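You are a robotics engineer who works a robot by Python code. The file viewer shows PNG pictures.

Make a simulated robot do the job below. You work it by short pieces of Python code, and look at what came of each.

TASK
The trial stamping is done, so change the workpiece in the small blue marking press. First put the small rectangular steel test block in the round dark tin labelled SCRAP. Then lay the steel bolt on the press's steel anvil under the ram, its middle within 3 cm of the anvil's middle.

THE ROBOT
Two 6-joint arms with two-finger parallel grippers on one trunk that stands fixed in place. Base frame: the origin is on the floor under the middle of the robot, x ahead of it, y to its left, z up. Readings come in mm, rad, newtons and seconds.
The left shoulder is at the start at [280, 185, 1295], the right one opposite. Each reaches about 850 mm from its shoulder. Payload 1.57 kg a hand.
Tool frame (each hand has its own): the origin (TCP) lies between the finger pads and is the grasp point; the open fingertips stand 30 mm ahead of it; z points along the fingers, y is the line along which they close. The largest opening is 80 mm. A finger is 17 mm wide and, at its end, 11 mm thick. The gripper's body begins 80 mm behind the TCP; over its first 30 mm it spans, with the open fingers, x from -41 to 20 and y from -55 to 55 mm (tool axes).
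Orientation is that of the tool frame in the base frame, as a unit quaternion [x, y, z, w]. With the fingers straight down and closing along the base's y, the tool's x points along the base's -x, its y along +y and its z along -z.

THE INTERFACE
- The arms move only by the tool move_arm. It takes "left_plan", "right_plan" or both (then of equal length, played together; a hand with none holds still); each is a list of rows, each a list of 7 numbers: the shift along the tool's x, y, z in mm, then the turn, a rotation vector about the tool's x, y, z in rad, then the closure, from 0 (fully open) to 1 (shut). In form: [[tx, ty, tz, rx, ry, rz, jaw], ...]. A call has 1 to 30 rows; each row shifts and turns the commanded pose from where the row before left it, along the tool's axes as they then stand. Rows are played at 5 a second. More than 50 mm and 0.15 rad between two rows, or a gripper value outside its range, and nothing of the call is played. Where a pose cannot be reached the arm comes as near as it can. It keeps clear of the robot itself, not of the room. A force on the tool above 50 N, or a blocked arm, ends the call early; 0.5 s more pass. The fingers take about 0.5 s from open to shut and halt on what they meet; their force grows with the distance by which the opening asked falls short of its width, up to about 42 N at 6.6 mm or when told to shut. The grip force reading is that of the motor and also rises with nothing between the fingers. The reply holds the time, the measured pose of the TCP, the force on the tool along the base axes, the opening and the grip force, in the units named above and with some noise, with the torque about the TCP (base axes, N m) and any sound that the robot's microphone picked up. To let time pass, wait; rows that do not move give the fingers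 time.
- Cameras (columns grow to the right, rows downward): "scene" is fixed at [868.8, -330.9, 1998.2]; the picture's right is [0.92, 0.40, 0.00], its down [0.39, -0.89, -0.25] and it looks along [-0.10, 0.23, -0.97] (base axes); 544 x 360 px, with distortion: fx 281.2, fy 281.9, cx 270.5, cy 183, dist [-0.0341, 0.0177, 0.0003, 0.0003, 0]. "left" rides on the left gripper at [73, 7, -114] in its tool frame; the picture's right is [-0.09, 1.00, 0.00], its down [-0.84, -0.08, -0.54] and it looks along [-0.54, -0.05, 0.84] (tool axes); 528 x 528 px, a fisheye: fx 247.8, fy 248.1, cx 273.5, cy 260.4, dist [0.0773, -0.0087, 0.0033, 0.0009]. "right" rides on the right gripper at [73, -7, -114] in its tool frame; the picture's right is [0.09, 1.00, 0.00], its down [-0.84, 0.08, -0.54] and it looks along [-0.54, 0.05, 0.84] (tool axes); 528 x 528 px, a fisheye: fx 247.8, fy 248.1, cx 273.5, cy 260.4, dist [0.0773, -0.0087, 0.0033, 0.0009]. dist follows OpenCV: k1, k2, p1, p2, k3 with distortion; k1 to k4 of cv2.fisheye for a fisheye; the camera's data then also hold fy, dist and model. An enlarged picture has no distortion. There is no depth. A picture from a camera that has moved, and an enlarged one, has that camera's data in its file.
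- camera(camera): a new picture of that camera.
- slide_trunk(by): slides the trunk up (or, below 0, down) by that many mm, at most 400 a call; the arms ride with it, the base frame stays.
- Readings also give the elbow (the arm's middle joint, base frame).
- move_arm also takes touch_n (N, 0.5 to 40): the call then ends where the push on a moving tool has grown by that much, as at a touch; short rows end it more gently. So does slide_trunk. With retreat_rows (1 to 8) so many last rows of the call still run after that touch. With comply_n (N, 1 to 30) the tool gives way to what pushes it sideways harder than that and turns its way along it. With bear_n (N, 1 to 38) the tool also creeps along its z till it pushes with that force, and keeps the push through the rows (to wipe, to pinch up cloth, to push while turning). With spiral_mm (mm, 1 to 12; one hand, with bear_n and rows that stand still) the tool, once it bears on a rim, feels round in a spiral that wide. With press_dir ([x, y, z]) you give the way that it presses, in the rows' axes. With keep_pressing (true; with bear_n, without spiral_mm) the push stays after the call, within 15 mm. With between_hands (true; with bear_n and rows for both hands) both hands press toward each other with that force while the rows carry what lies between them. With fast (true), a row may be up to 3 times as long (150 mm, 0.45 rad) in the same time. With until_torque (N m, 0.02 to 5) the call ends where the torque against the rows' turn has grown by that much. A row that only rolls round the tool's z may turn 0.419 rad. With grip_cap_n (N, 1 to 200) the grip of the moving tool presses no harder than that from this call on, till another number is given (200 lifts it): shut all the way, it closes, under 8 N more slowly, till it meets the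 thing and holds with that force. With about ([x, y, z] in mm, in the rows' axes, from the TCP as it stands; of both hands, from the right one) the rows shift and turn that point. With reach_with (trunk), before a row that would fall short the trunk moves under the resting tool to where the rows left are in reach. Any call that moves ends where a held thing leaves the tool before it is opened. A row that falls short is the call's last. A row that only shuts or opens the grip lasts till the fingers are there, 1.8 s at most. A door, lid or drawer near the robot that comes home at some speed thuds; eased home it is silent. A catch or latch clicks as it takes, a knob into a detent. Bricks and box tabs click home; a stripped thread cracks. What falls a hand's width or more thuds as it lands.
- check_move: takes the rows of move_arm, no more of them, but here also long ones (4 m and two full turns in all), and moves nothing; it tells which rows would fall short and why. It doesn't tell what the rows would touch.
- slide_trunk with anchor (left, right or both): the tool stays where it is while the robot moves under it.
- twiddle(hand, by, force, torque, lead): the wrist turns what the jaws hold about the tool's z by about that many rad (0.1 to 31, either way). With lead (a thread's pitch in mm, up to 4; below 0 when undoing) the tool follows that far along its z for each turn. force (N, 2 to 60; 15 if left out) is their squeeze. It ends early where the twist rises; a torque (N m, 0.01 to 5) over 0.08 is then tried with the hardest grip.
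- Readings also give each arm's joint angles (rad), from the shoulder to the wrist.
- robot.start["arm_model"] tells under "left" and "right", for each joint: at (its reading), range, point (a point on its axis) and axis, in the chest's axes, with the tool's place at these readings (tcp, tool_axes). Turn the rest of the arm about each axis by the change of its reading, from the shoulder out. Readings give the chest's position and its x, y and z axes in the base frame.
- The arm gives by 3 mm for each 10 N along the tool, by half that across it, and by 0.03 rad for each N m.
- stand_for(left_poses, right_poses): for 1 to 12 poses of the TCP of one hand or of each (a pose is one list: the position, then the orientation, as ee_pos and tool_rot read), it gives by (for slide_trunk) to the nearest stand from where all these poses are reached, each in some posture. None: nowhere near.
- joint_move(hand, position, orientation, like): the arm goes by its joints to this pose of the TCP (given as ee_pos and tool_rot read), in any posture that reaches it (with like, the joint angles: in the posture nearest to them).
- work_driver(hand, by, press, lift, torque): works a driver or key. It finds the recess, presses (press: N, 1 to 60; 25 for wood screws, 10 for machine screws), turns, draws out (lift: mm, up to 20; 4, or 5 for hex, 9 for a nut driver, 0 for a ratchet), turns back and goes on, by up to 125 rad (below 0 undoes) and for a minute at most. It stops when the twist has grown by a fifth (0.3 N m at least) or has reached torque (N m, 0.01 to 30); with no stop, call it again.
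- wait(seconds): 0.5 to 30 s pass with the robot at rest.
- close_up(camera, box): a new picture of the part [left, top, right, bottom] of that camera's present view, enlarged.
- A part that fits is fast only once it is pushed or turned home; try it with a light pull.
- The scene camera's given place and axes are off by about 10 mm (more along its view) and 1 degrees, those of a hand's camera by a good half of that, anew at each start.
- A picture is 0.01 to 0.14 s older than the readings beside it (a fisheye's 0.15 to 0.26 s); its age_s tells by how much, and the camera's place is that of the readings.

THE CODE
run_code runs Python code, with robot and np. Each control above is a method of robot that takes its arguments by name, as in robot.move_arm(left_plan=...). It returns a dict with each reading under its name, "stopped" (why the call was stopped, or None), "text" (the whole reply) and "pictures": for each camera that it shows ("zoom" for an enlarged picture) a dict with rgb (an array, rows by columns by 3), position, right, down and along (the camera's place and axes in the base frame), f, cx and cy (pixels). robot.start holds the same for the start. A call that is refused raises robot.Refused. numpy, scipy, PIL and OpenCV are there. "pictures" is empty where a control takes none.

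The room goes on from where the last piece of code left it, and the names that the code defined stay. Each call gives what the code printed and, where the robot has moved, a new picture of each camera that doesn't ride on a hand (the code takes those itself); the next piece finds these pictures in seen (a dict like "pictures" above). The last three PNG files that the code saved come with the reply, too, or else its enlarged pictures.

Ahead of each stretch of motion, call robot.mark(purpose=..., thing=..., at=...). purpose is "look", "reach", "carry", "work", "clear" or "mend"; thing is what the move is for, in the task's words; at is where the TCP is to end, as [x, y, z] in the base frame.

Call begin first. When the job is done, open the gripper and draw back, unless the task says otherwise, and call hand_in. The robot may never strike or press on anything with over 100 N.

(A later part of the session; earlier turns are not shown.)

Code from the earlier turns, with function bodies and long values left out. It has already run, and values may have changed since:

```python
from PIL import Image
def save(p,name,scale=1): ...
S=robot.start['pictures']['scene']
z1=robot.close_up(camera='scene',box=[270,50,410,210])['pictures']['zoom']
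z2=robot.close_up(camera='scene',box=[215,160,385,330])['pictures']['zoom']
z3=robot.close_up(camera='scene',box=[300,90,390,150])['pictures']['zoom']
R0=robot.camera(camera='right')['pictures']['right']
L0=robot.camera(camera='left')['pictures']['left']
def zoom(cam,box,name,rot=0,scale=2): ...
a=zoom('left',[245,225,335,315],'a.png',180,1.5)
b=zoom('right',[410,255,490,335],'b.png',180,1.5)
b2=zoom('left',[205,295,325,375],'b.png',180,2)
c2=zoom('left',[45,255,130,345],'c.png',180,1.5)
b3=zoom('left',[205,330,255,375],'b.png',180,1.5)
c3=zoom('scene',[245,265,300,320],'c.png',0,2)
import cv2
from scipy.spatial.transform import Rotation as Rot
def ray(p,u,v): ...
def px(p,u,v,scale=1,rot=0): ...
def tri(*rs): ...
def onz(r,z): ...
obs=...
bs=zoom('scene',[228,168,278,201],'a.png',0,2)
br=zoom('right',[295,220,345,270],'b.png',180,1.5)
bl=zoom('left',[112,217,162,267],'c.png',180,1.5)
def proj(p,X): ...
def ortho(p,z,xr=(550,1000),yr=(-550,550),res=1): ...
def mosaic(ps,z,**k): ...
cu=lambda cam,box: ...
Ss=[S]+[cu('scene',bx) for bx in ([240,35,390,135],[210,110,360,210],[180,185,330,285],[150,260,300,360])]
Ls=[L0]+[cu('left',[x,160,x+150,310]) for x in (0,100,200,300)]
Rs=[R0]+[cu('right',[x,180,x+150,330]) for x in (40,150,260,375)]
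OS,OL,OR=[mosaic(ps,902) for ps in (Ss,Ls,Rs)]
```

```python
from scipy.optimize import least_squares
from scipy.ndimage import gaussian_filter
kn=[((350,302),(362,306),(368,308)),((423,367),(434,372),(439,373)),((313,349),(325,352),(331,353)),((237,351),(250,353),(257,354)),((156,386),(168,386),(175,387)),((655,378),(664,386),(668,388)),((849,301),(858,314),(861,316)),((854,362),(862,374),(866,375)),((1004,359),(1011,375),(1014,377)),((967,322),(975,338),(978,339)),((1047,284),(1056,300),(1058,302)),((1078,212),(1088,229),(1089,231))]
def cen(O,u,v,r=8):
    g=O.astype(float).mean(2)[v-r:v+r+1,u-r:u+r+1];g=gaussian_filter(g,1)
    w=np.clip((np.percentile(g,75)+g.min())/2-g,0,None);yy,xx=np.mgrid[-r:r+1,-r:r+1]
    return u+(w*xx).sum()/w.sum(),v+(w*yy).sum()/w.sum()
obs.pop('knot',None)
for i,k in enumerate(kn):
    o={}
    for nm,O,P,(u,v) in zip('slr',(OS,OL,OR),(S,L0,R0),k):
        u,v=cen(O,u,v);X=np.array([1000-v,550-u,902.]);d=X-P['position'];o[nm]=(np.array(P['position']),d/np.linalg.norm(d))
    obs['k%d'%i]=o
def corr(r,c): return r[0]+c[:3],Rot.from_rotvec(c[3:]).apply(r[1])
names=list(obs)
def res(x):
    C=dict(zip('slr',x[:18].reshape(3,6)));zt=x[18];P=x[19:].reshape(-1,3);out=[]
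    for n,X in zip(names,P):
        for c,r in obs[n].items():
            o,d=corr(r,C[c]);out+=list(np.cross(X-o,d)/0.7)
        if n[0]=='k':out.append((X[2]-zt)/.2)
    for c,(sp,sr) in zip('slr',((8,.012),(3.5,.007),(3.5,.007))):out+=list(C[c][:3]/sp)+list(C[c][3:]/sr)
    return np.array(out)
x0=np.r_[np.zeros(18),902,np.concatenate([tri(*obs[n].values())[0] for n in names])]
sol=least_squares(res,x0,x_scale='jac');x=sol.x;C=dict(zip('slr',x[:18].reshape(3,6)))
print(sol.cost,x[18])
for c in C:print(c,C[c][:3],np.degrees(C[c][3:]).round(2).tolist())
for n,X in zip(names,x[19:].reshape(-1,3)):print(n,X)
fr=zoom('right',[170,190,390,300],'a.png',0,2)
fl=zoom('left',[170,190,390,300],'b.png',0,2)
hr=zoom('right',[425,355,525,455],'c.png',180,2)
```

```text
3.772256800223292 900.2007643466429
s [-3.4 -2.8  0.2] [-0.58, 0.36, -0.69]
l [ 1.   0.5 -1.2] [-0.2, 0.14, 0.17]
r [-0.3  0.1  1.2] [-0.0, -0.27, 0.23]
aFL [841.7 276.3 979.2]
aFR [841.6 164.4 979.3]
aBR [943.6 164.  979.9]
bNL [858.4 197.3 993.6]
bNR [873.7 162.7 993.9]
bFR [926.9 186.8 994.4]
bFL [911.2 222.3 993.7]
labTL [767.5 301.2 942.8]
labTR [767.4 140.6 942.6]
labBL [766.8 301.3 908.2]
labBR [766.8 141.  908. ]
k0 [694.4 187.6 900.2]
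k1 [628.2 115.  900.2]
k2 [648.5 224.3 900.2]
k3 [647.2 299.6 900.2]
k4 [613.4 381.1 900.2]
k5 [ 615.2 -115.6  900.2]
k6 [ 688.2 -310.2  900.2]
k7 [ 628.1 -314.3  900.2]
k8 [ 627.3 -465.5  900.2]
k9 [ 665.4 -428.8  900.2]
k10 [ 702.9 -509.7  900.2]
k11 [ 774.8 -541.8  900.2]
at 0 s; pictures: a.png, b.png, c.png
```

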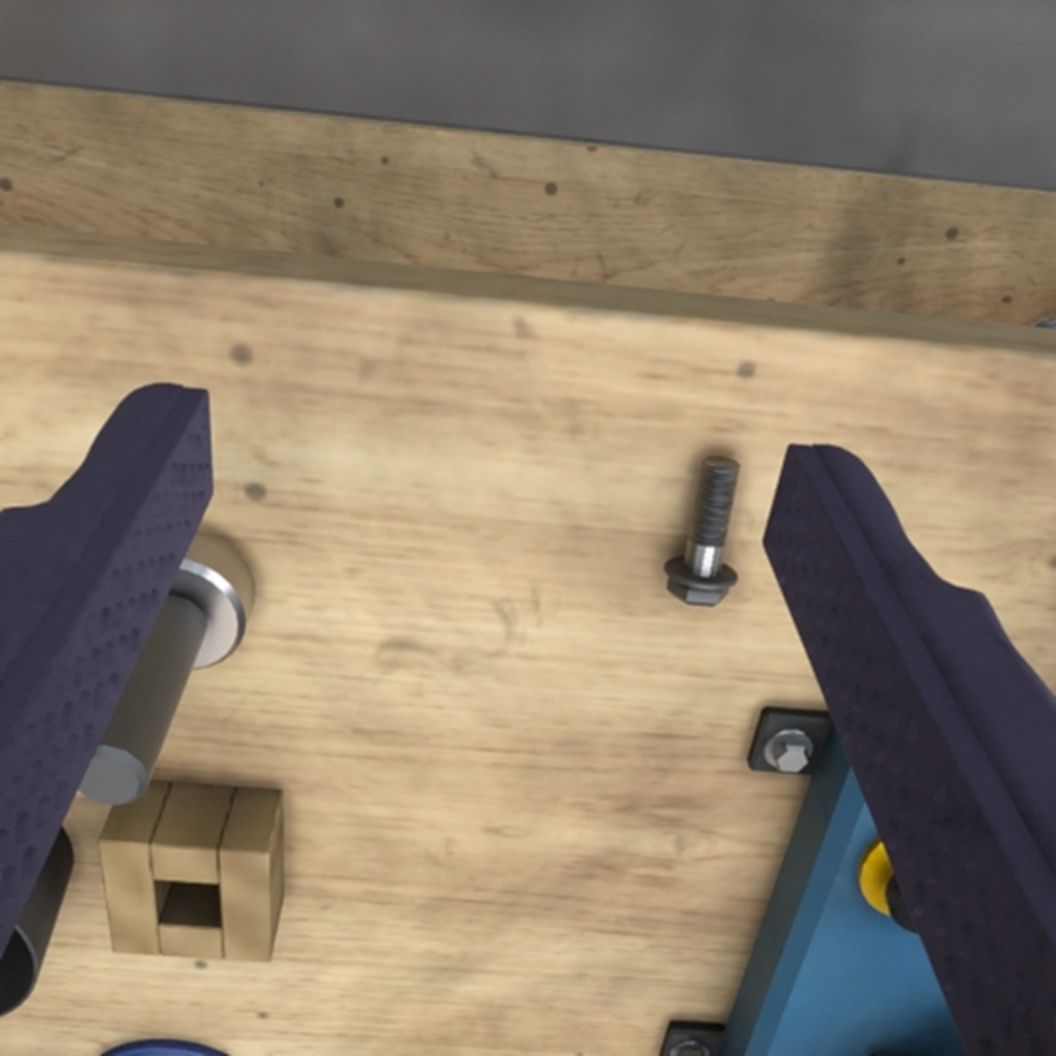

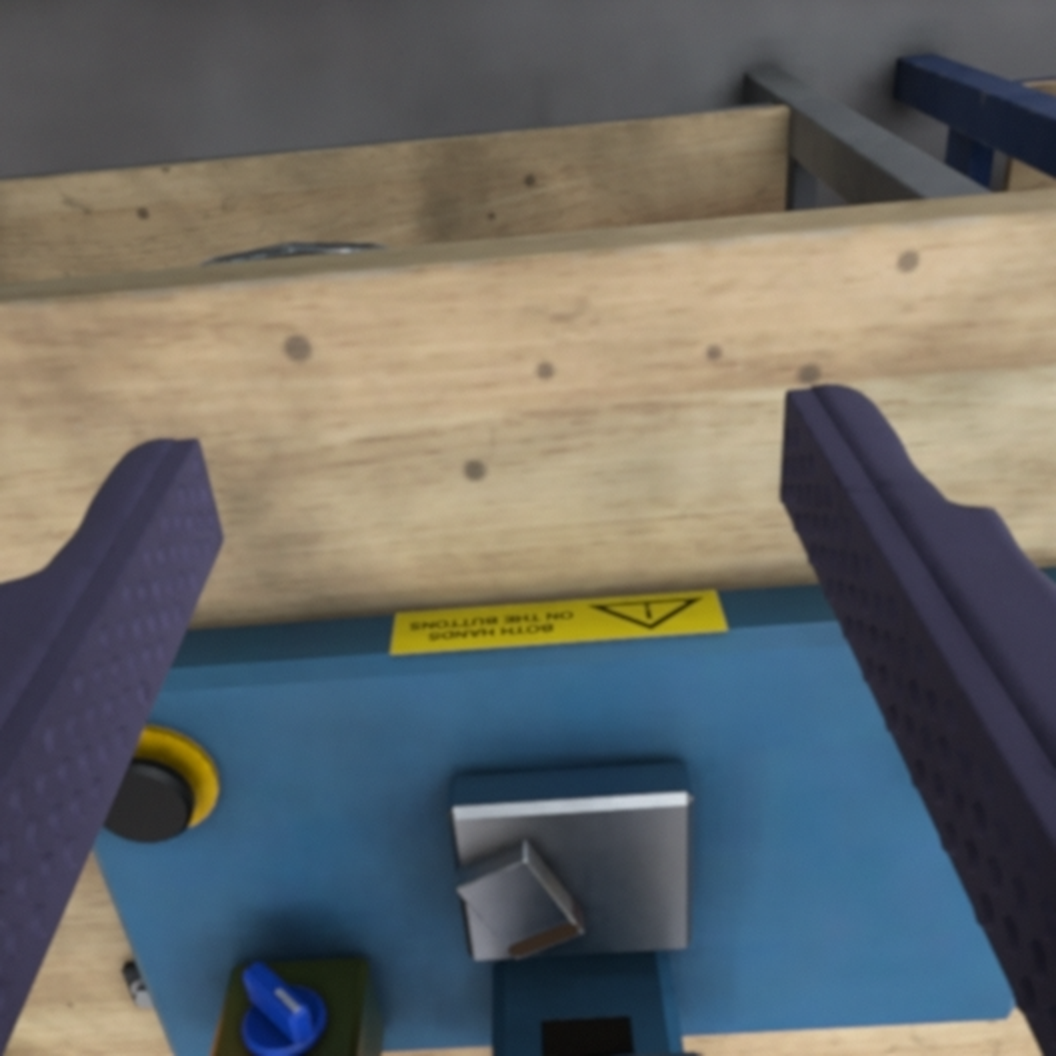

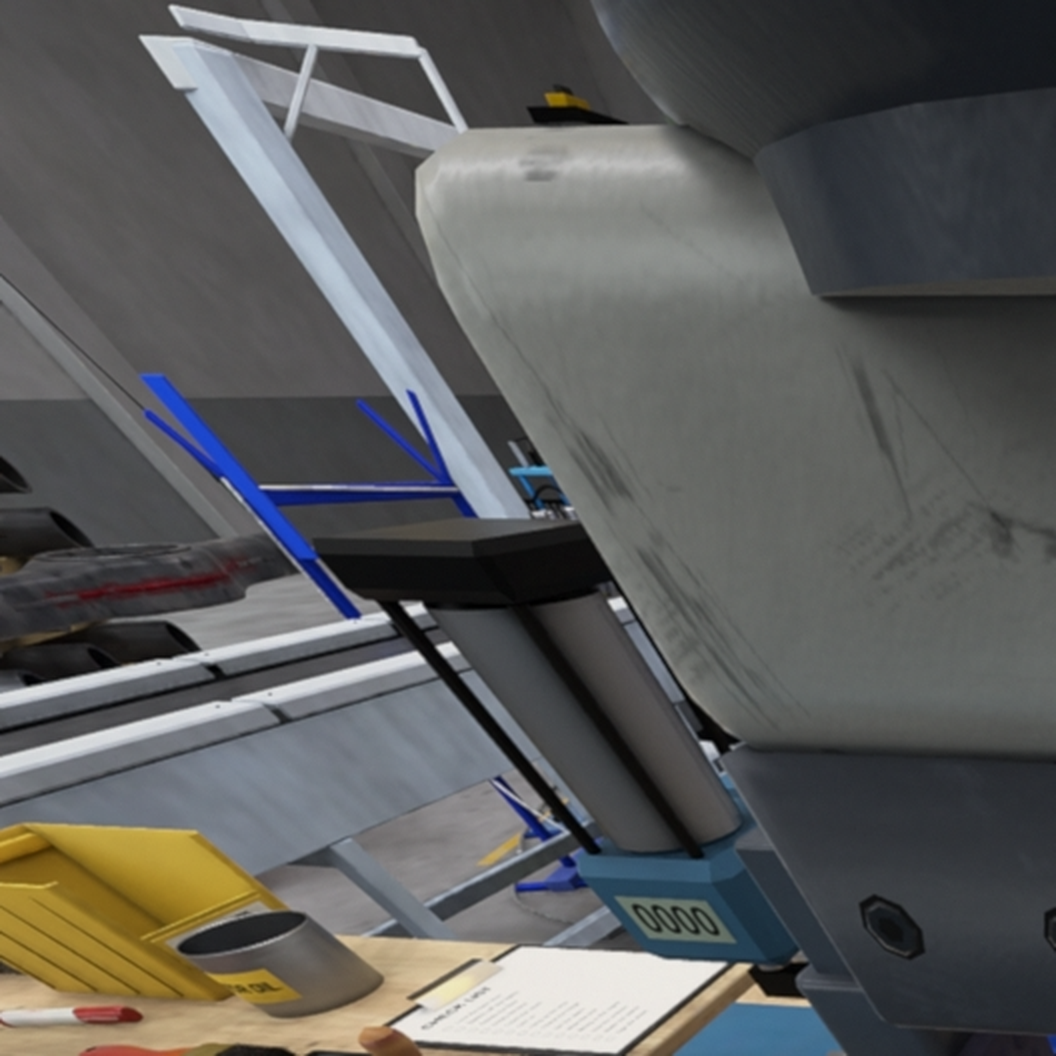

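```python
def T(**k): return tri(*[corr(r,C[c[0]]) for c,r in k.items()])
print('rodFR',*T(s=px(z3,411,172,2),r=px(hr,697,853,2,180)))
print('head face BR',*T(l=px(b2,470,322,2,180),r=px(hr,738,953,2,180)))
print('head face BL',*T(l=px(b2,75,340,2,180),r=px(hr,636,944,2,180)))
print('die FR',*T(l=px(b2,362,409,2,180),r=px(hr,775,997,2,180)))
print('bolt tip',*T(l=px(bl,448,563,1.5,180),r=px(br,351,584,1.5,180),s=px(bs,372,286,2)))
print('bolt flange',*T(l=px(bl,357,299,1.5,180),r=px(br,406,289,1.5,180),s=px(bs,607,374,2)))
for z in (900,950,970,980,990,1000):
    print(z,'tin',onz(corr(px(c3,540,374,2),C['s']),z),onz(corr(px(c3,335,374,2),C['s']),z),onz(corr(px(c2,520,245,1.5,180),C['l']),z))
print('tin',*T(s=px(c3,540,374,2),l=px(c2,520,245,1.5,180)))
print('wand top',*T(s=px(z2,142,167),l=px(c2,657,454,1.5,180),r=px(fr,112,777,2)))
print('button R',*T(s=px(z1,178,257),l=px(fl,145,806,2)))
print('valve knob',*T(s=px(z1,251,249),l=px(b3,420,525,1.5,180)))
print('valve top corner',onz(corr(px(z1,271,267),C['s']),1060),onz(corr(px(z1,285,226),C['s']),1060))
st=robot.start
for h,p,c,pts in (('right',fr,'r',[(208,391),(213,492),(790,445),(763,541)]),('left',fl,'l',[(198,440),(223,540),(787,392),(781,496)])):
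    Rm=Rot.from_quat(st[h+'_tool_rot']);P=np.array(st[h+'_ee_pos'])
    for u,v in pts:
        o,d=corr(px(p,u,v,2),C[c]);o=Rm.inv().apply(o-P);d=Rm.inv().apply(d);print(h,onz((o,d),30),o)
g=zoom('scene',[205,0,285,70],'a.png',0,2)
g2=zoom('scene',[90,90,220,205],'b.png',0,2)
hr2=zoom('right',[435,355,495,415],'c.png',180,2)
```

```text
rodFR [ 865.2  185.3 1161.3] [1.2 1.2]
head face BR [ 838.6  180.4 1118.1] [0. 0.]
head face BL [ 849.7  262.2 1112.8] [1.5 1.5]
die FR [ 862.7  202.4 1078.1] [2. 2.]
bolt tip [ 652.5 -119.1  907.8] [0.2 0.2 0.2]
bolt flange [ 700.5 -119.1  915.7] [0.1 0.2 0.2]
900 tin [ 917.4 -469.1  900. ] [ 863.7 -491.8  900. ] [ 987.6 -578.3  900. ]
950 tin [ 915.  -462.9  950. ] [ 863.8 -484.6  950. ] [ 932.8 -494.3  950. ]
970 tin [ 914.1 -460.5  970. ] [ 863.8 -481.7  970. ] [ 910.9 -460.7  970. ]
980 tin [ 913.6 -459.2  980. ] [ 863.8 -480.3  980. ] [ 899.9 -443.9  980. ]
990 tin [ 913.1 -458.   990. ] [ 863.8 -478.8  990. ] [ 889. -427.  990.]
1000 tin [ 912.7 -456.8 1000. ] [ 863.9 -477.4 1000. ] [ 878.  -410.2 1000. ]
tin [ 913.  -461.3  969.1] [1.4 1.4]
wand top [ 737.5 -338.9 1027.2] [1.  1.4 1. ]
button R [828.4  10.1 968.6] [2. 2.]
valve knob [936.9  60.6 996.5] [1. 1.]
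valve top corner [ 970.7   18.9 1060. ] [ 968.6   91.8 1060. ]
right [ 11.1 -40.6  30. ] [  73.7   -6.8 -113.7]
right [ -4.6 -40.5  30. ] [  73.7   -6.8 -113.7]
right [11.  41.5 30. ] [  73.7   -6.8 -113.7]
right [-4.8 41.4 30. ] [  73.7   -6.8 -113.7]
left [ 12.6 -39.6  30. ] [  73.3    8.5 -114.2]
left [ -3.8 -39.7  30. ] [  73.3    8.5 -114.2]
left [12.4 43.2 30. ] [  73.3    8.5 -114.2]
left [-3.7 43.2 30. ] [  73.3    8.5 -114.2]
at 0 s; pictures: a.png, b.png, c.png
```

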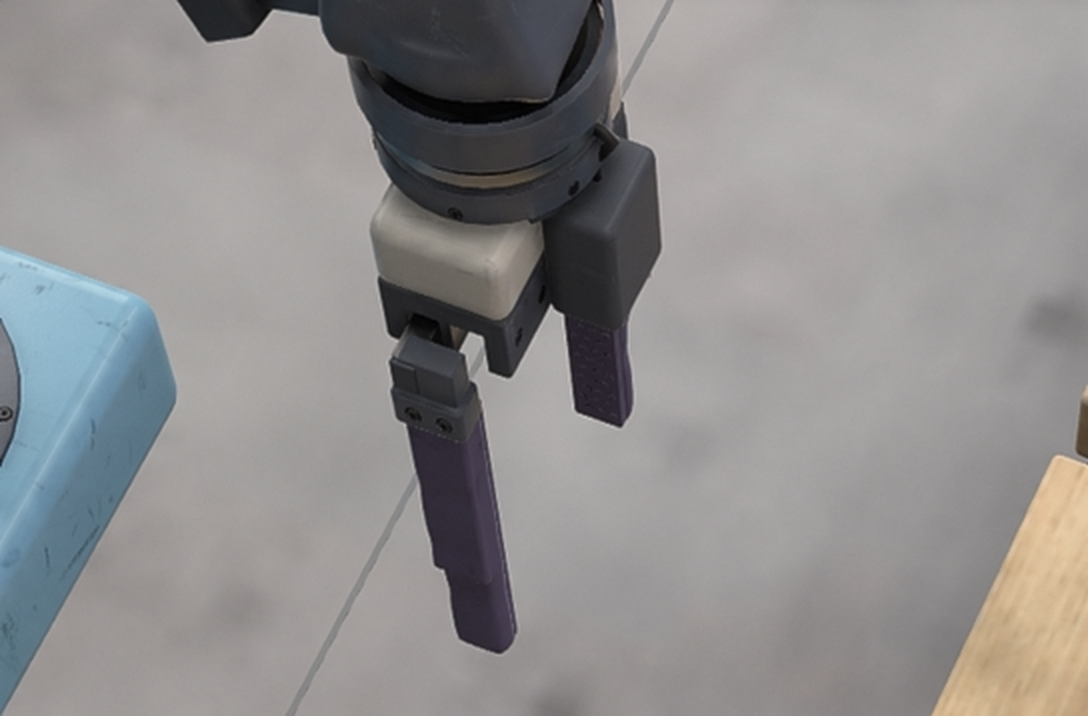

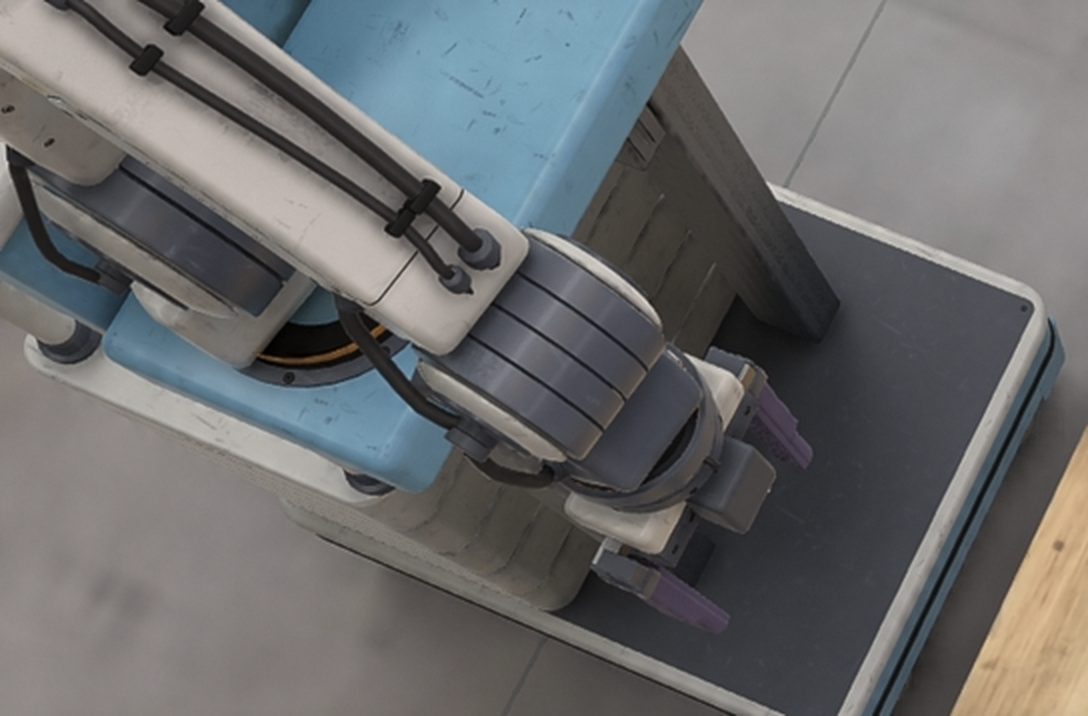

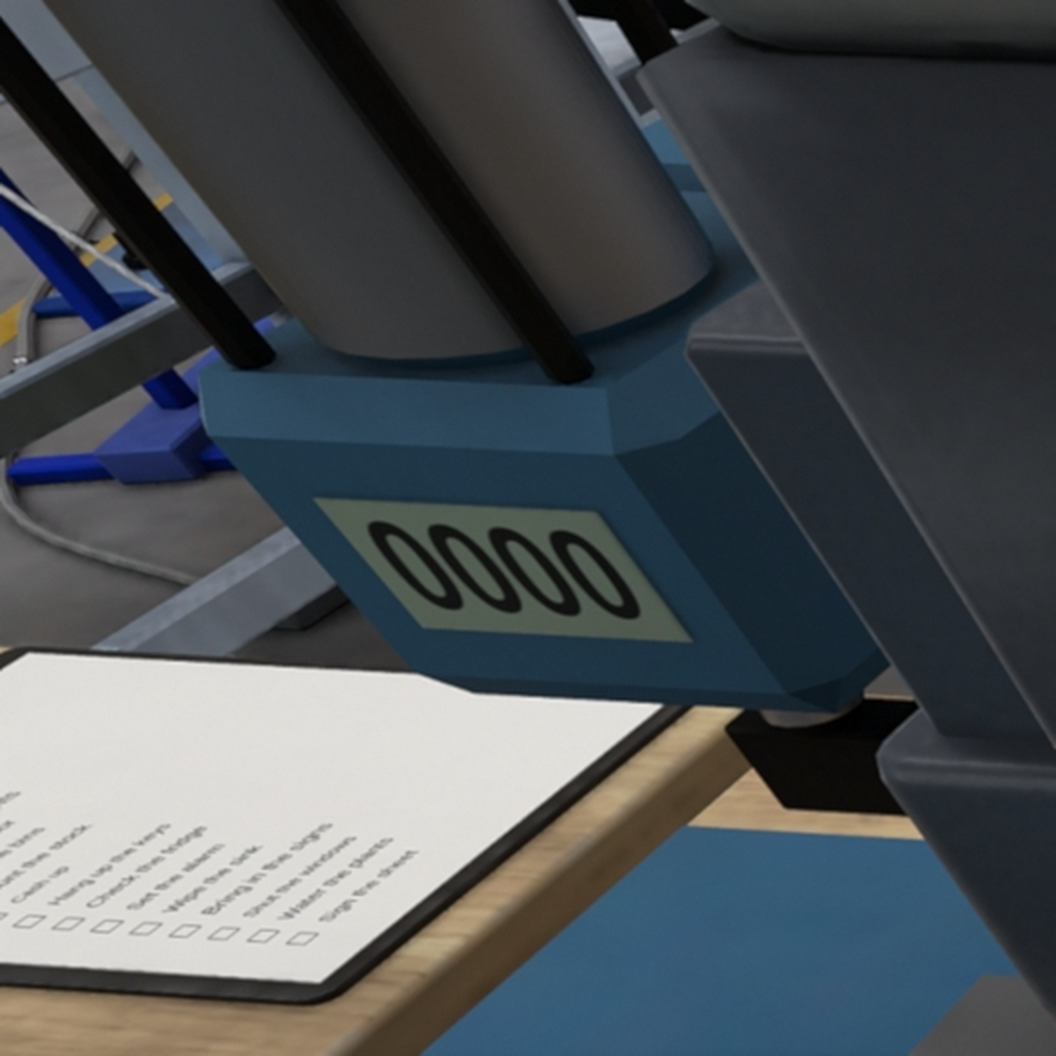

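```python
def totool(r,h,s=st):
    Rm=Rot.from_quat(s[h+'_tool_rot']);P=np.array(s[h+'_ee_pos']);return Rm.inv().apply(r[0]-P),Rm.inv().apply(r[1])
def ony(r,y):o,d=r;return o+d*(y-o[1])/d[1]
for (u,v),y in (((577,412),40),((622,427),40),((517,637),-40),((620,318),-17),((660,250),17),((612,235),-17),((655,150),17),((510,375),-38),((388,335),-38)):
    print((u,v),ony(totool(corr(px(g,u,v,2),C['s']),'left'),y))
for (u,v),y in (((793,460),40),((806,468),40),((728,618),-40),((745,532),-17),((776,475),17)):
    print((u,v),ony(totool(corr(px(g2,u,v,2),C['s']),'right'),y),onz(totool(corr(px(g2,u,v,2),C['s']),'right'),30))
print('head top front R',*T(s=px(z3,352,196,2),r=px(hr2,612,455,2,180)))
print('head bot front R',*T(s=px(z3,326,268,2),r=px(hr2,790,693,2,180),l=px(b2,470,322,2,180)))
print('die FL bottom',*T(l=px(b2,199,418,2,180),r=px(hr2,784,806,2,180)))
def ori(yaw,pitch):
    y,t=np.radians([yaw,pitch]);z=np.array([np.cos(t)*np.cos(y),np.cos(t)*np.sin(y),-np.sin(t)]);yy=np.array([-np.sin(y),np.cos(y),0])
    return Rot.from_matrix(np.c_[np.cross(yy,z),yy,z])
pose=lambda p,R:list(map(float,p))+list(R.as_quat())
PS=[pose([790,145,1040],ori(25,35)),pose([878,186,1006],ori(25,35)),pose([910,-460,945],ori(-23,65)),pose([910,-460,1090],ori(-23,65)),pose([670,-119,927],ori(0,35)),pose([875,215,1007],ori(20,35))]
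print(robot.stand_for(right_poses=PS)['text'])
```

```text
(577, 412) [ 8.9 40.  25.6]
(622, 427) [-6.9 40.  25.2]
(517, 637) [ -5.4 -40.   30.9]
(620, 318) [-40.6 -17.  -91.3]
(660, 250) [-37.1  17.  -80.5]
(612, 235) [ -40.6  -17.  -119.8]
(655, 150) [ -37.8   17.  -114.6]
(510, 375) [-15.8 -38.  -81.7]
(388, 335) [ 21.7 -38.  -80.5]
(793, 460) [-4.1 40.  13.4] [ 2.4 43.1 30. ]
(806, 468) [-9.3 40.  20.1] [-5.5 41.8 30. ]
(728, 618) [  5.  -40.   54.6] [ -4.6 -42.   30. ]
(745, 532) [-44.6 -17.  -99.5] [ 7.6  0.3 30. ]
(776, 475) [-29.8  17.  -61. ] [ 6.8 32.7 30. ]
head top front R [ 852.6  177.7 1151.5] [0.9 0.9]
head bot front R [ 853.6  178.6 1107.5] [0.2 0.1 0.3]
die FL bottom [ 890.2  240.7 1060.2] [0. 0.]
by: None
at 0 s; pictures: scene
```

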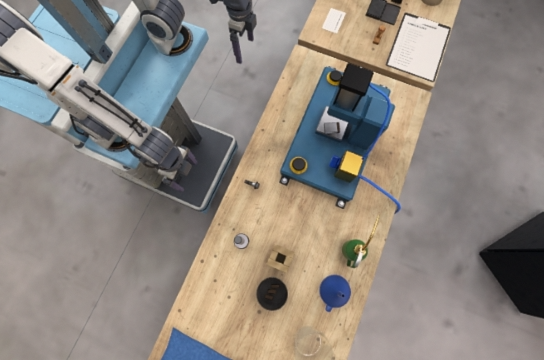

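```python
for p in PS: print(np.array(p[:3]),robot.stand_for(right_poses=[p])['text'])
AM=st['arm_model']
def fk(h,q,chest=np.array([279.7,-.4,1295.5])):
    m=AM[h];Rm=np.eye(3);t=np.zeros(3);pts=[]
    for a0,qq,p,ax in zip(m['at'],q,m['point'],m['axis']):
        p=np.array(p);pts.append(Rm@p+t+chest)
        Rj=Rot.from_rotvec(np.array(ax)*(qq-a0)).as_matrix();t=t+Rm@(p-Rj@p);Rm=Rm@Rj
    return Rm@np.array(m['tcp'])+t+chest,Rot.from_matrix(Rm@np.array(m['tool_axes']).T),np.array(pts)
idx=[0,1,3,4,5,6]
def ik(h,p,R,q0=None,dz=0):
    m=AM[h];q0=np.array(m['at'] if q0 is None else q0);rg=np.array(m['range'])[idx];ch=np.array([279.7,-.4,1295.5+dz])
    def f(v):
        q=np.zeros(7);q[idx]=v;P,Q,_=fk(h,q,ch);return np.r_[P-p,200*(Q*R.inv()).as_rotvec()]
    s=least_squares(f,np.clip(q0[idx],rg[:,0]+1e-4,rg[:,1]-1e-4),bounds=(rg[:,0],rg[:,1]));q=np.zeros(7);q[idx]=s.x
    return q,np.linalg.norm(s.fun)
for dz in (50,0,-100,-200):
    print(dz)
    for p in PS:
        q,e=ik('right',np.array(p[:3]),Rot.from_quat(p[3:]),dz=dz);print(np.array(p[:3]),q.round(2).tolist(),round(e,1))
```

```text
[ 790.  145. 1040.] by: 0.0
[ 878.  186. 1006.] by: -100.0
[ 910. -460.  945.] by: None
[ 910. -460. 1090.] by: 0.0
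[ 670. -119.  927.] by: 0.0
[ 875.  215. 1007.] by: -100.0
50
[ 790.  145. 1040.] [-0.63, 1.17, 0.0, 1.71, 0.25, -0.7, -0.08] 0.0
[ 878.  186. 1006.] [-0.6, 1.43, 0.0, 1.13, 0.36, -0.39, -0.24] 0.0
[ 910. -460.  945.] [0.41, 1.78, 0.0, 0.23, 0.01, 0.69, -0.02] 0.1
[ 910. -460. 1090.] [0.41, 1.26, 0.0, 0.85, 0.01, 0.6, -0.02] 0.0
[ 670. -119.  927.] [-0.31, 1.52, 0.0, 2.14, 0.26, -1.46, 0.15] 0.0
[ 875.  215. 1007.] [-0.67, 1.48, 0.0, 0.99, 0.81, -0.37, -0.59] 0.0
0
[ 790.  145. 1040.] [-0.63, 1.03, 0.0, 1.79, 0.27, -0.65, -0.1] 0.0
[ 878.  186. 1006.] [-0.6, 1.29, 0.0, 1.24, 0.38, -0.37, -0.26] 0.0
[ 910. -460.  945.] [0.41, 1.51, 0.0, 0.65, 0.01, 0.55, -0.02] 0.0
[ 910. -460. 1090.] [0.41, 1.17, 0.0, 0.87, 0.01, 0.67, -0.02] 0.0
[ 670. -119.  927.] [-0.31, 1.37, 0.0, 2.29, 0.26, -1.45, 0.15] 0.0
[ 875.  215. 1007.] [-0.67, 1.33, 0.0, 1.12, 0.84, -0.36, -0.62] 0.0
-100
[ 790.  145. 1040.] [-0.63, 0.77, 0.0, 1.87, 0.36, -0.47, -0.21] 0.0
[ 878.  186. 1006.] [-0.6, 1.04, 0.0, 1.37, 0.53, -0.26, -0.42] 0.0
[ 910. -460.  945.] [0.41, 1.25, 0.0, 0.85, 0.01, 0.61, -0.02] 0.0
[ 910. -460. 1090.] [0.41, 1.04, 0.0, 0.78, 0.01, 0.89, -0.01] 0.0
[ 670. -119.  927.] [-0.31, 1.02, 0.0, 2.53, 0.26, -1.35, 0.12] 0.0
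[ 875.  215. 1007.] [-0.67, 1.09, 0.0, 1.26, 1.09, -0.3, -0.88] 0.0
-200
[ 790.  145. 1040.] [-0.63, 0.55, 0.0, 1.84, 0.69, -0.26, -0.56] 0.0
[ 878.  186. 1006.] [-0.6, 0.85, 0.0, 1.38, 1.24, -0.14, -1.15] 0.0
[ 910. -460.  945.] [0.41, 1.08, 0.0, 0.84, 0.01, 0.78, -0.01] 0.0
[ 910. -460. 1090.] [0.41, 1.14, 0.0, 0.23, 0.0, 1.33, -0.01] 0.5
[ 670. -119.  927.] [-0.34, 0.57, 0.0, 2.57, 0.39, -0.9, -0.03] 22.8
[ 875.  215. 1007.] [-0.67, 0.9, 0.0, 1.27, 1.7, -0.27, -1.52] 0.0
at 0 s; pictures: scene
```

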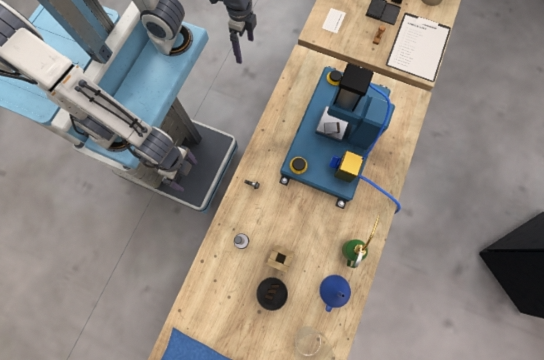

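```python
from scipy.interpolate import CubicSpline,PchipInterpolator
def rows_from(p0,R0_,poses):
    rows=[];p,R=np.array(p0,float),R0_
    for P,Q,j in poses:
        rows.append([float(v) for v in np.r_[R.inv().apply(np.array(P)-p),(R.inv()*Q).as_rotvec(),j]]);p,R=np.array(P,float),Q
    return rows
def cur(r,h='right'):return np.array(r[h+'_ee_pos']),Rot.from_quat(r[h+'_tool_rot'])
def ypr(R):
    M=R.as_matrix();yaw=np.arctan2(-M[0,1],M[1,1]);z=M[:,2]
    return np.degrees(yaw),np.degrees(np.arctan2(-z[2],z[0]*np.cos(yaw)+z[1]*np.sin(yaw)))
def path(W,n):
    # W: rows of x,y,z,yaw,pitch,jaw ; smooth curve, eased at both ends
    W=np.array(W,float);d=np.maximum(np.linalg.norm(np.diff(W[:,:3],axis=0),axis=1),5*np.linalg.norm(np.diff(W[:,3:5],axis=0),axis=1))
    s=np.r_[0,np.cumsum(d)];f=PchipInterpolator(s,W)
    t=(np.arange(n)+.5)/n;v=np.minimum(1,np.minimum(t,1-t)/.25+.1);u=np.cumsum(v)/v.sum()
    return [(w[:3],ori(w[3],w[4]),float(np.clip(w[5],0,1))) for w in f(u*s[-1])]
def lim(rows):
    r=np.array(rows);return np.linalg.norm(r[:,:3],axis=1).max().round(1),np.linalg.norm(r[:,3:6],axis=1).max().round(3)
route=[([815,156,1040],ori(25,36),.2),([878,186,1006],ori(25,36),.2),([800,150,1060],ori(25,36),.5),([850,-200,1100],ori(0,42),.5),([890,-450,1060],ori(-23,62),.5),([910,-460,945],ori(-23,65),.5),([880,-447,1070],ori(-23,62),.5),([720,-180,1080],ori(-5,45),.5),([670,-119,927],ori(0,36),.5),([700,-60,1050],ori(5,36),.5),([800,180,1040],ori(25,36),.5),([865,208,1007],ori(25,36),.5)]
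print(robot.check_move(right_plan=rows_from(*cur(st),route))['text'])
```

```text
right hand would fall short: row 1, 2, 5, 6, 7, 8, 9, 10 (row 1: the arm can't take that pose from this posture; short by 281.0 mm and 0.593 rad; another posture of the arm reaches the last pose; with reach_with the robot looks for a place from which the rows are in reach)
at 0 s; pictures: scene
```

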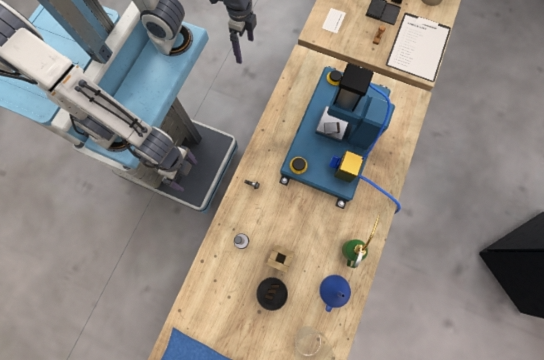

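```python
az=lambda x,y:np.degrees(np.arctan2(y+185.4,x-279.6))
def joints(poses,q0,dz=0):
    out=[];q=q0
    for P,Q,j in poses:
        q,e=ik('right',np.array(P),Q,q,dz);out.append(np.r_[q[idx],e])
    return np.array(out)
p0,Q0=cur(st)
W=[[*p0,0,90,0],[620,-160,1175,az(620,-160),72,.05],[710,-10,1120,az(710,-10),52,.1],[765,105,1075,az(765,105)-1,41,.15],[815,156,1040,25,36,.15]]
P1=path(W,18);rows=rows_from(p0,Q0,P1);print(lim(rows))
with np.printoptions(precision=2):print(joints(P1,st['right_joint angles']))
print(robot.check_move(right_plan=rows)['text'])
```

```text
(np.float64(36.0), np.float64(0.096))
[[ 0.13  0.03  2.4   0.01  0.69 -0.14  0.  ]
 [ 0.1   0.04  2.41  0.01  0.62 -0.12  0.  ]
 [ 0.05  0.06  2.41  0.02  0.52 -0.1   0.  ]
 [-0.01  0.1   2.42  0.02  0.38 -0.06  0.  ]
 [-0.08  0.16  2.42 -0.01  0.24  0.01  0.  ]
 [-0.16  0.22  2.41 -0.11  0.1   0.13  0.  ]
 [-0.22  0.29  2.4   0.59 -0.03 -0.56  0.  ]
 [-0.28  0.37  2.37  0.08 -0.14 -0.06  0.  ]
 [-0.33  0.44  2.33  0.01 -0.24 -0.01  0.  ]
 [-0.38  0.52  2.28 -0.   -0.32  0.    0.  ]
 [-0.43  0.61  2.22  0.   -0.4   0.    0.  ]
 [-0.47  0.68  2.15 -0.   -0.46  0.    0.  ]
 [-0.51  0.77  2.06  0.01 -0.5  -0.    0.  ]
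 [-0.55  0.85  1.96  0.04 -0.53 -0.02  0.  ]
 [-0.58  0.93  1.86  0.11 -0.54 -0.05  0.  ]
 [-0.6   1.    1.76  0.19 -0.54 -0.09  0.  ]
 [-0.61  1.04  1.7   0.26 -0.54 -0.13  0.  ]
 [-0.62  1.06  1.66  0.29 -0.54 -0.15  0.  ]]
right hand would fall short: row 7, 8 (row 7: the arm can't take that pose from this posture; short by 9.0 mm and 0.017 rad; another posture of the arm reaches the last pose; with reach_with the robot looks for a place from which the rows are in reach)
at 0 s; pictures: scene
```

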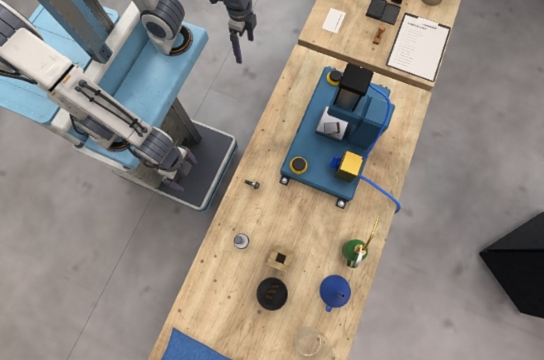

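```python
def jpath(r,W,n,j0,ease=.25):
    # smooth joint-space curve from the reading r through waypoints (x,y,z,yaw,pitch,jaw)
    ch=np.array(r['chest position']);dz=ch[2]-1295.5;ch=np.array([279.7,-.4,ch[2]])
    p,Q=cur(r);q=np.array(r['right_joint angles']);pm,Qm,_=fk('right',q,ch);dp=p-pm;dr=(Q*Qm.inv()).as_rotvec()
    qs=[np.r_[q,j0]];d=[];pl,Ql=p,Q
    for w in W:
        Qw=ori(w[3],w[4]);q,e=ik('right',np.array(w[:3],float),Qw,q,dz);assert e<.5,(w,e)
        qs.append(np.r_[q,w[5]]);d.append(max(np.linalg.norm(np.array(w[:3])-pl),300*(Qw*Ql.inv()).magnitude()));pl,Ql=np.array(w[:3]),Qw
    s=np.r_[0,np.cumsum(d)];f=PchipInterpolator(s,np.array(qs))
    t=(np.arange(n)+.5)/n;v=np.minimum(1,np.minimum(t,1-t)/ease+.1);u=np.cumsum(v)/v.sum();out=[]
    for ui,w in zip(u,f(u*s[-1])):
        P,Qq,_=fk('right',w[:7],ch);k=max(0,1-ui*s[-1]/s[1]);out.append((P+k*dp,Rot.from_rotvec(k*dr)*Qq,float(np.clip(w[7],0,1))))
    return out
def show(P):
    for p,Q,j in P:print(p,np.array(ypr(Q)),round(float(np.degrees(np.arcsin(Q.as_matrix()[2,1]))),1),round(j,2))
W=[[700,-25,1125,az(700,-25),54,.1],[812,155,1040,25,36,.15]]
P1=jpath(st,W,17,0);rows=rows_from(p0,Q0,P1);print(lim(rows));show(P1)
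print(robot.check_move(right_plan=rows)['text'])
more=[([878,186,1005],ori(25,36),.2),([800,150,1060],ori(25,36),.5),([805,50,1090],ori(az(805,50),36),.5),([840,-200,1100],ori(az(840,-200),36),.5)]
print(robot.check_move(right_plan=rows_from(p0,Q0,P1+more))['text'])
```

```text
(np.float64(41.0), np.float64(0.119))
[ 546.8 -219.9 1199.8] [ 0.5 88.4] -0.2 0.0
[ 564.6 -211.3 1194.6] [ 1.6 85. ] -0.6 0.01
[ 590.2 -196.2 1187.9] [ 3.4 79.9] -1.0 0.02
[ 621.2 -172.5 1180.4] [ 5.8 73.6] -1.1 0.04
[ 649.5 -143.7 1173.1] [ 8.6 67.5] -0.9 0.05
[ 671.6 -113.1 1165.2] [11.6 62.4] -0.6 0.06
[ 687.2  -82.3 1155.5] [14.7 58.3] -0.3 0.08
[ 696.6  -52.8 1142.6] [17.8 55.5] -0.1 0.09
[ 700.   -25.9 1125.7] [20.8 54. ] 0.0 0.1
[ 705.6    0.5 1108.8] [23.3 52.6] 0.0 0.11
[ 720.5   29.6 1095.7] [24.9 49.9] 0.1 0.12
[ 741.3   60.4 1084.5] [25.7 46.5] 0.1 0.13
[ 764.6   91.5 1073.7] [25.9 42.8] 0.1 0.14
[ 785.7  119.1 1062.3] [25.7 39.6] 0.0 0.14
[ 800.   138.1 1052.1] [25.4 37.5] 0.0 0.15
[ 808.4  149.7 1044.2] [25.1 36.4] 0.0 0.15
[ 812.  155. 1040.] [25. 36.] 0.0 0.15
every row is in reach
every row is in reach
at 0 s; pictures: scene
```

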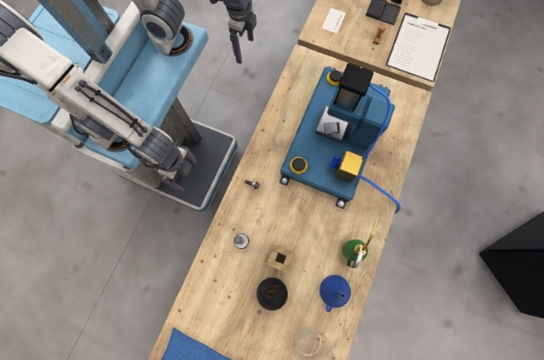

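```python
def inpl(x,y,z,t,j=.5):return ([x,y,z],ori(az(x,y),t),j)
for t in (55,60,65,70):
    m2=[inpl(860,-350,1100,50),inpl(885,-448,1060,t),inpl(910,-460,945,t),inpl(885,-448,1060,t),inpl(830,-280,1060,50),inpl(720,-140,1000,40),([670,-119,927],ori(0,36),.5)]
    print(t,robot.check_move(right_plan=rows_from(p0,Q0,P1+more+m2))['text'])
```

```text
55 right hand would fall short: row 26, 27, 28 (row 26: the arm can't take that pose from this posture; short by 126.0 mm and 0.175 rad; another posture of the arm reaches the last pose; with reach_with the robot looks for a place from which the rows are in reach)
60 right hand would fall short: row 26, 27, 28 (row 26: the arm can't take that pose from this posture; short by 95.0 mm and 0.157 rad; another posture of the arm reaches the last pose; with reach_with the robot looks for a place from which the rows are in reach)
65 right hand would fall short: row 26, 27, 28 (row 26: the arm can't take that pose from this posture; short by 76.0 mm and 0.157 rad; another posture of the arm reaches the last pose; with reach_with the robot looks for a place from which the rows are in reach)
70 right hand would fall short: row 26, 27, 28 (row 26: the arm can't take that pose from this posture; short by 65.0 mm and 0.157 rad; another posture of the arm reaches the last pose; with reach_with the robot looks for a place from which the rows are in reach)
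at 0 s; pictures: scene
```

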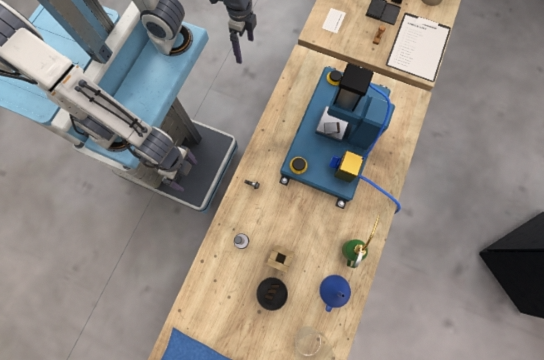

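```python
robot.mark(purpose='reach',thing='steel test block',at=[878,186,1005])
r=robot.move_arm(right_plan=rows);print(r['text']);cmd=P1[-1]
r1=robot.camera(camera='right');R1=r1['pictures']['right'];Image.fromarray(R1['rgb']).resize((1056,1056),Image.LANCZOS).rotate(180).save('a.png')
s1=zoom('scene',[270,85,380,165],'b.png',0,2)
h1=zoom('right',[170,200,380,400],'c.png',180,2);rA=r
```

```text
t: 3.9
left_ee_pos: [541.4, 210.5, 1259.9]
left_tool_rot: [0.0, 1.0, 0.0, 0.0]
left_force: [-0.2, -0.2, -0.3]
left_torque: [0.01, -0.01, 0.01]
left_grip_width: 80.1
left_gripper_force: 0.0
left_joint angles: [0.099, -0.098, 0.0, 2.286, 0.0, 0.953, -0.099]
left_elbow: [281.6, 185.4, 1627.6]
right_ee_pos: [811.5, 154.2, 1040.2]
right_tool_rot: [-0.195, 0.869, 0.098, 0.444]
right_force: [-0.3, 0.0, -0.3]
right_torque: [-0.02, 0.02, -0.01]
right_grip_width: 67.2
right_gripper_force: 0.0
right_joint angles: [-0.621, 1.059, 0.0, 1.681, 0.284, -0.553, -0.14]
right_elbow: [525.0, -8.8, 1423.3]
right joints allow a turn about the tool's z of: [3.142, -2.793]
trunk travel left (down, up): [-890.0, 100.0]
chest position: [279.7, -0.3, 1295.6]
chest axes: [[1.0, 0.0, -0.0001], [0.0, 1.0, 0.0], [0.0001, 0.0, 1.0]]
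at 4 s; pictures: scene, a.png, b.png, c.png
```

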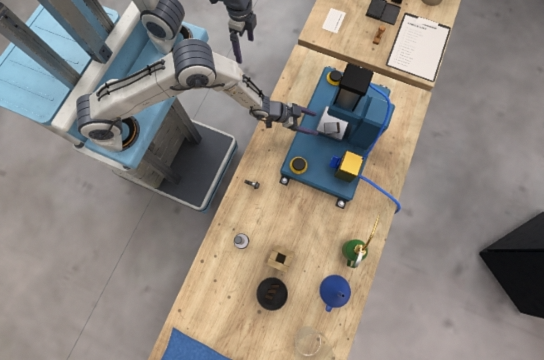

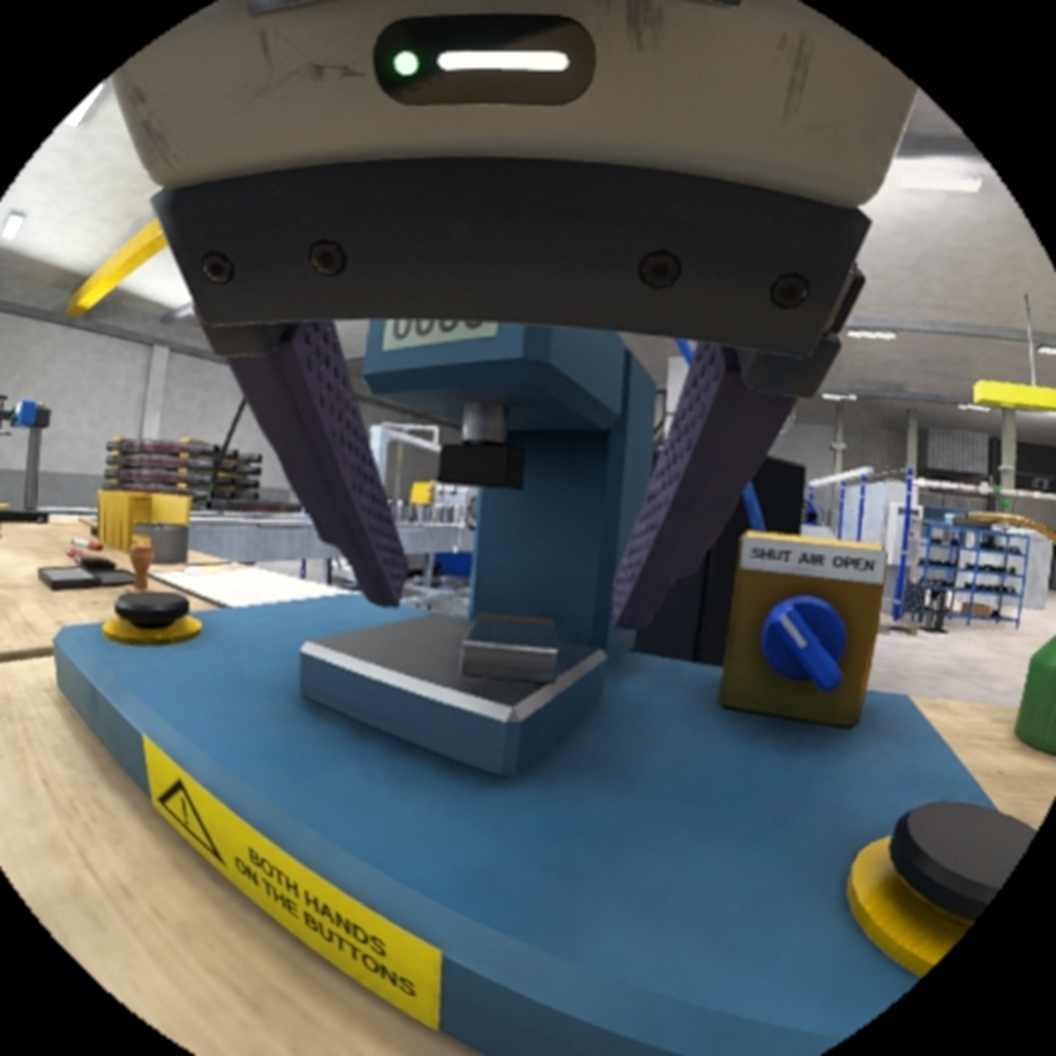

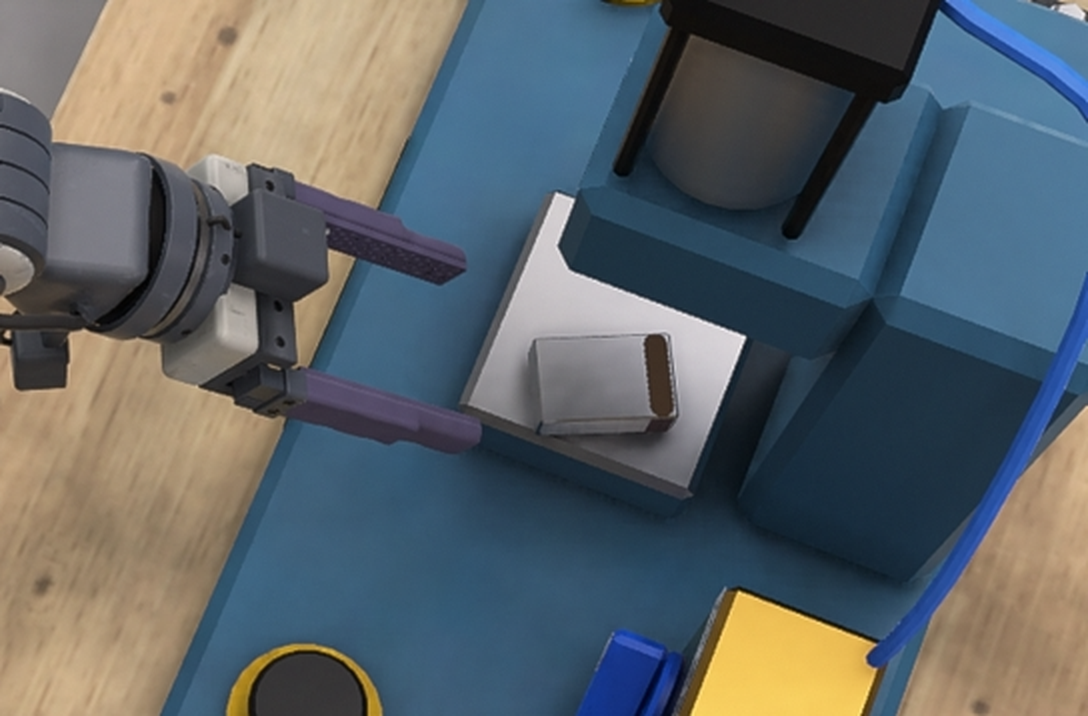

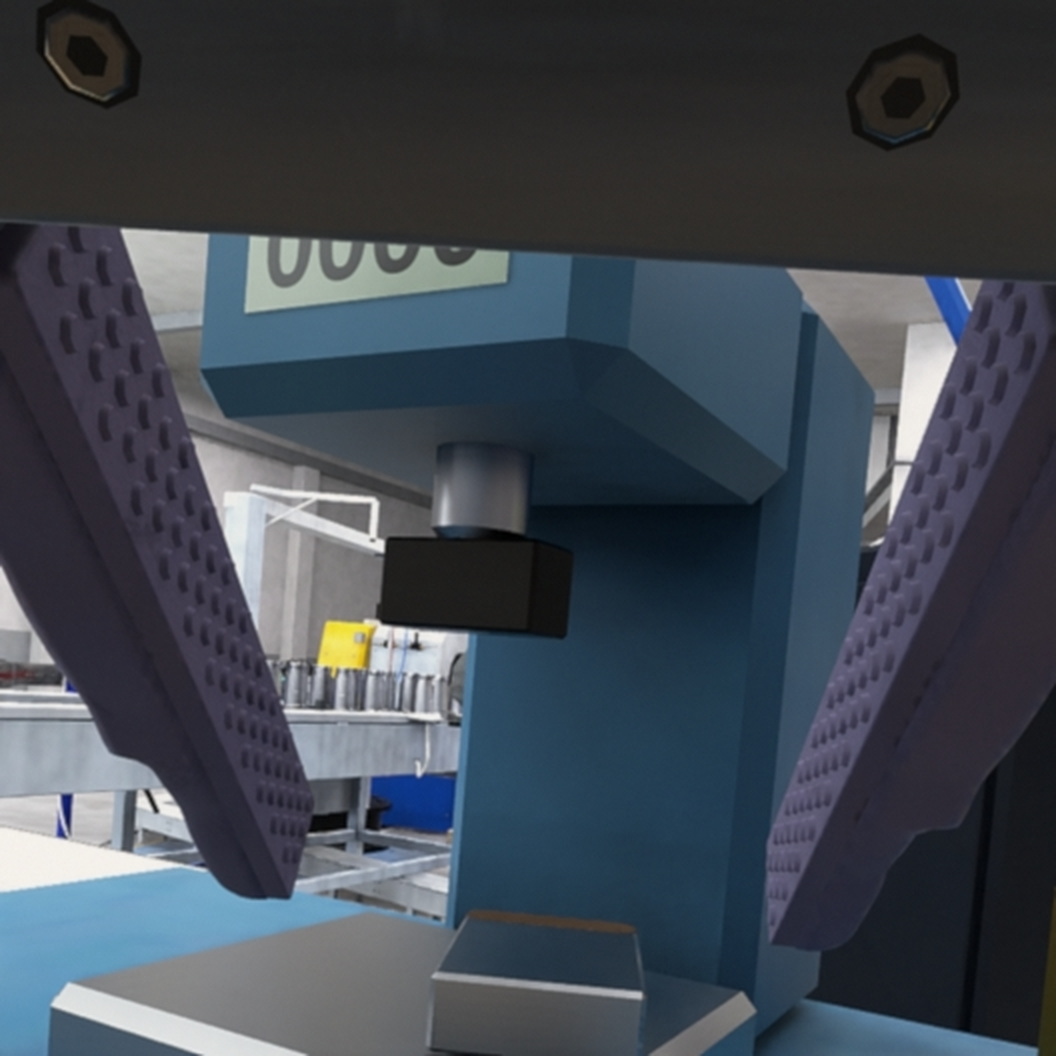

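```python
CT=np.r_[Q0.inv().apply(C['r'][:3]),Q0.inv().apply(C['r'][3:])]
def hc(rr,rd):
    Q=cur(rd)[1];return corr(rr,np.r_[Q.apply(CT[:3]),Q.apply(CT[3:])])
sc=lambda rr:corr(rr,C['s']);lc=lambda rr:corr(rr,C['l'])
H=lambda u,v:hc(px(h1,u,v,2,180),rA)
for n,(u,v) in dict(bNL=(436,973),bNR=(641,991),bFR=(635,927),bFL=(470,911),aFL=(70,983),aBR=(741,992)).items():
    print(n,*tri(H(u,v),sc(obs[n]['s']),lc(obs[n]['l'])))
print('head',*tri(H(565,338),sc(px(z3,326,268,2))))
print('die',*tri(H(381,622),lc(px(b2,199,418,2,180))),*tri(H(528,634),lc(px(b2,362,409,2,180))))
pA,QA=cur(rA)
for hh,ss in (((291,897),(441,284)),((313,809),(466,268))):
    X,e=tri(H(*hh),sc(px(s1,*ss,2)));print('tip',X,QA.inv().apply(X-pA),e)
l1=zoom('left',[215,265,325,365],'a.png',180,2)
```

```text
bNL [859.1 197.2 991.9] [1.2 1.  0.7]
bNR [874.2 162.5 992.5] [1.2 0.9 0.8]
bFR [927.9 186.7 991.9] [1.8 1.7 1.1]
bFL [912.1 222.5 991.6] [1.4 1.3 1. ]
aFL [842.8 276.5 977.2] [1.5 1.5 1. ]
aBR [944.4 164.1 977.4] [1.6 1.2 1.4]
head [ 854.2  178.7 1104.7] [1.3 1.3]
die [ 894.4  240.9 1057.1] [0. 0.] [ 894.3  201.5 1056.6] [0.7 0.7]
tip [ 812.8  194.6 1012.8] [11.3 36.  30.9] [1.7 1.7]
tip [ 820.9  198.8 1024.9] [-3.8 36.4 31.2] [2.1 2.1]
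at 4 s; pictures: a.png
```

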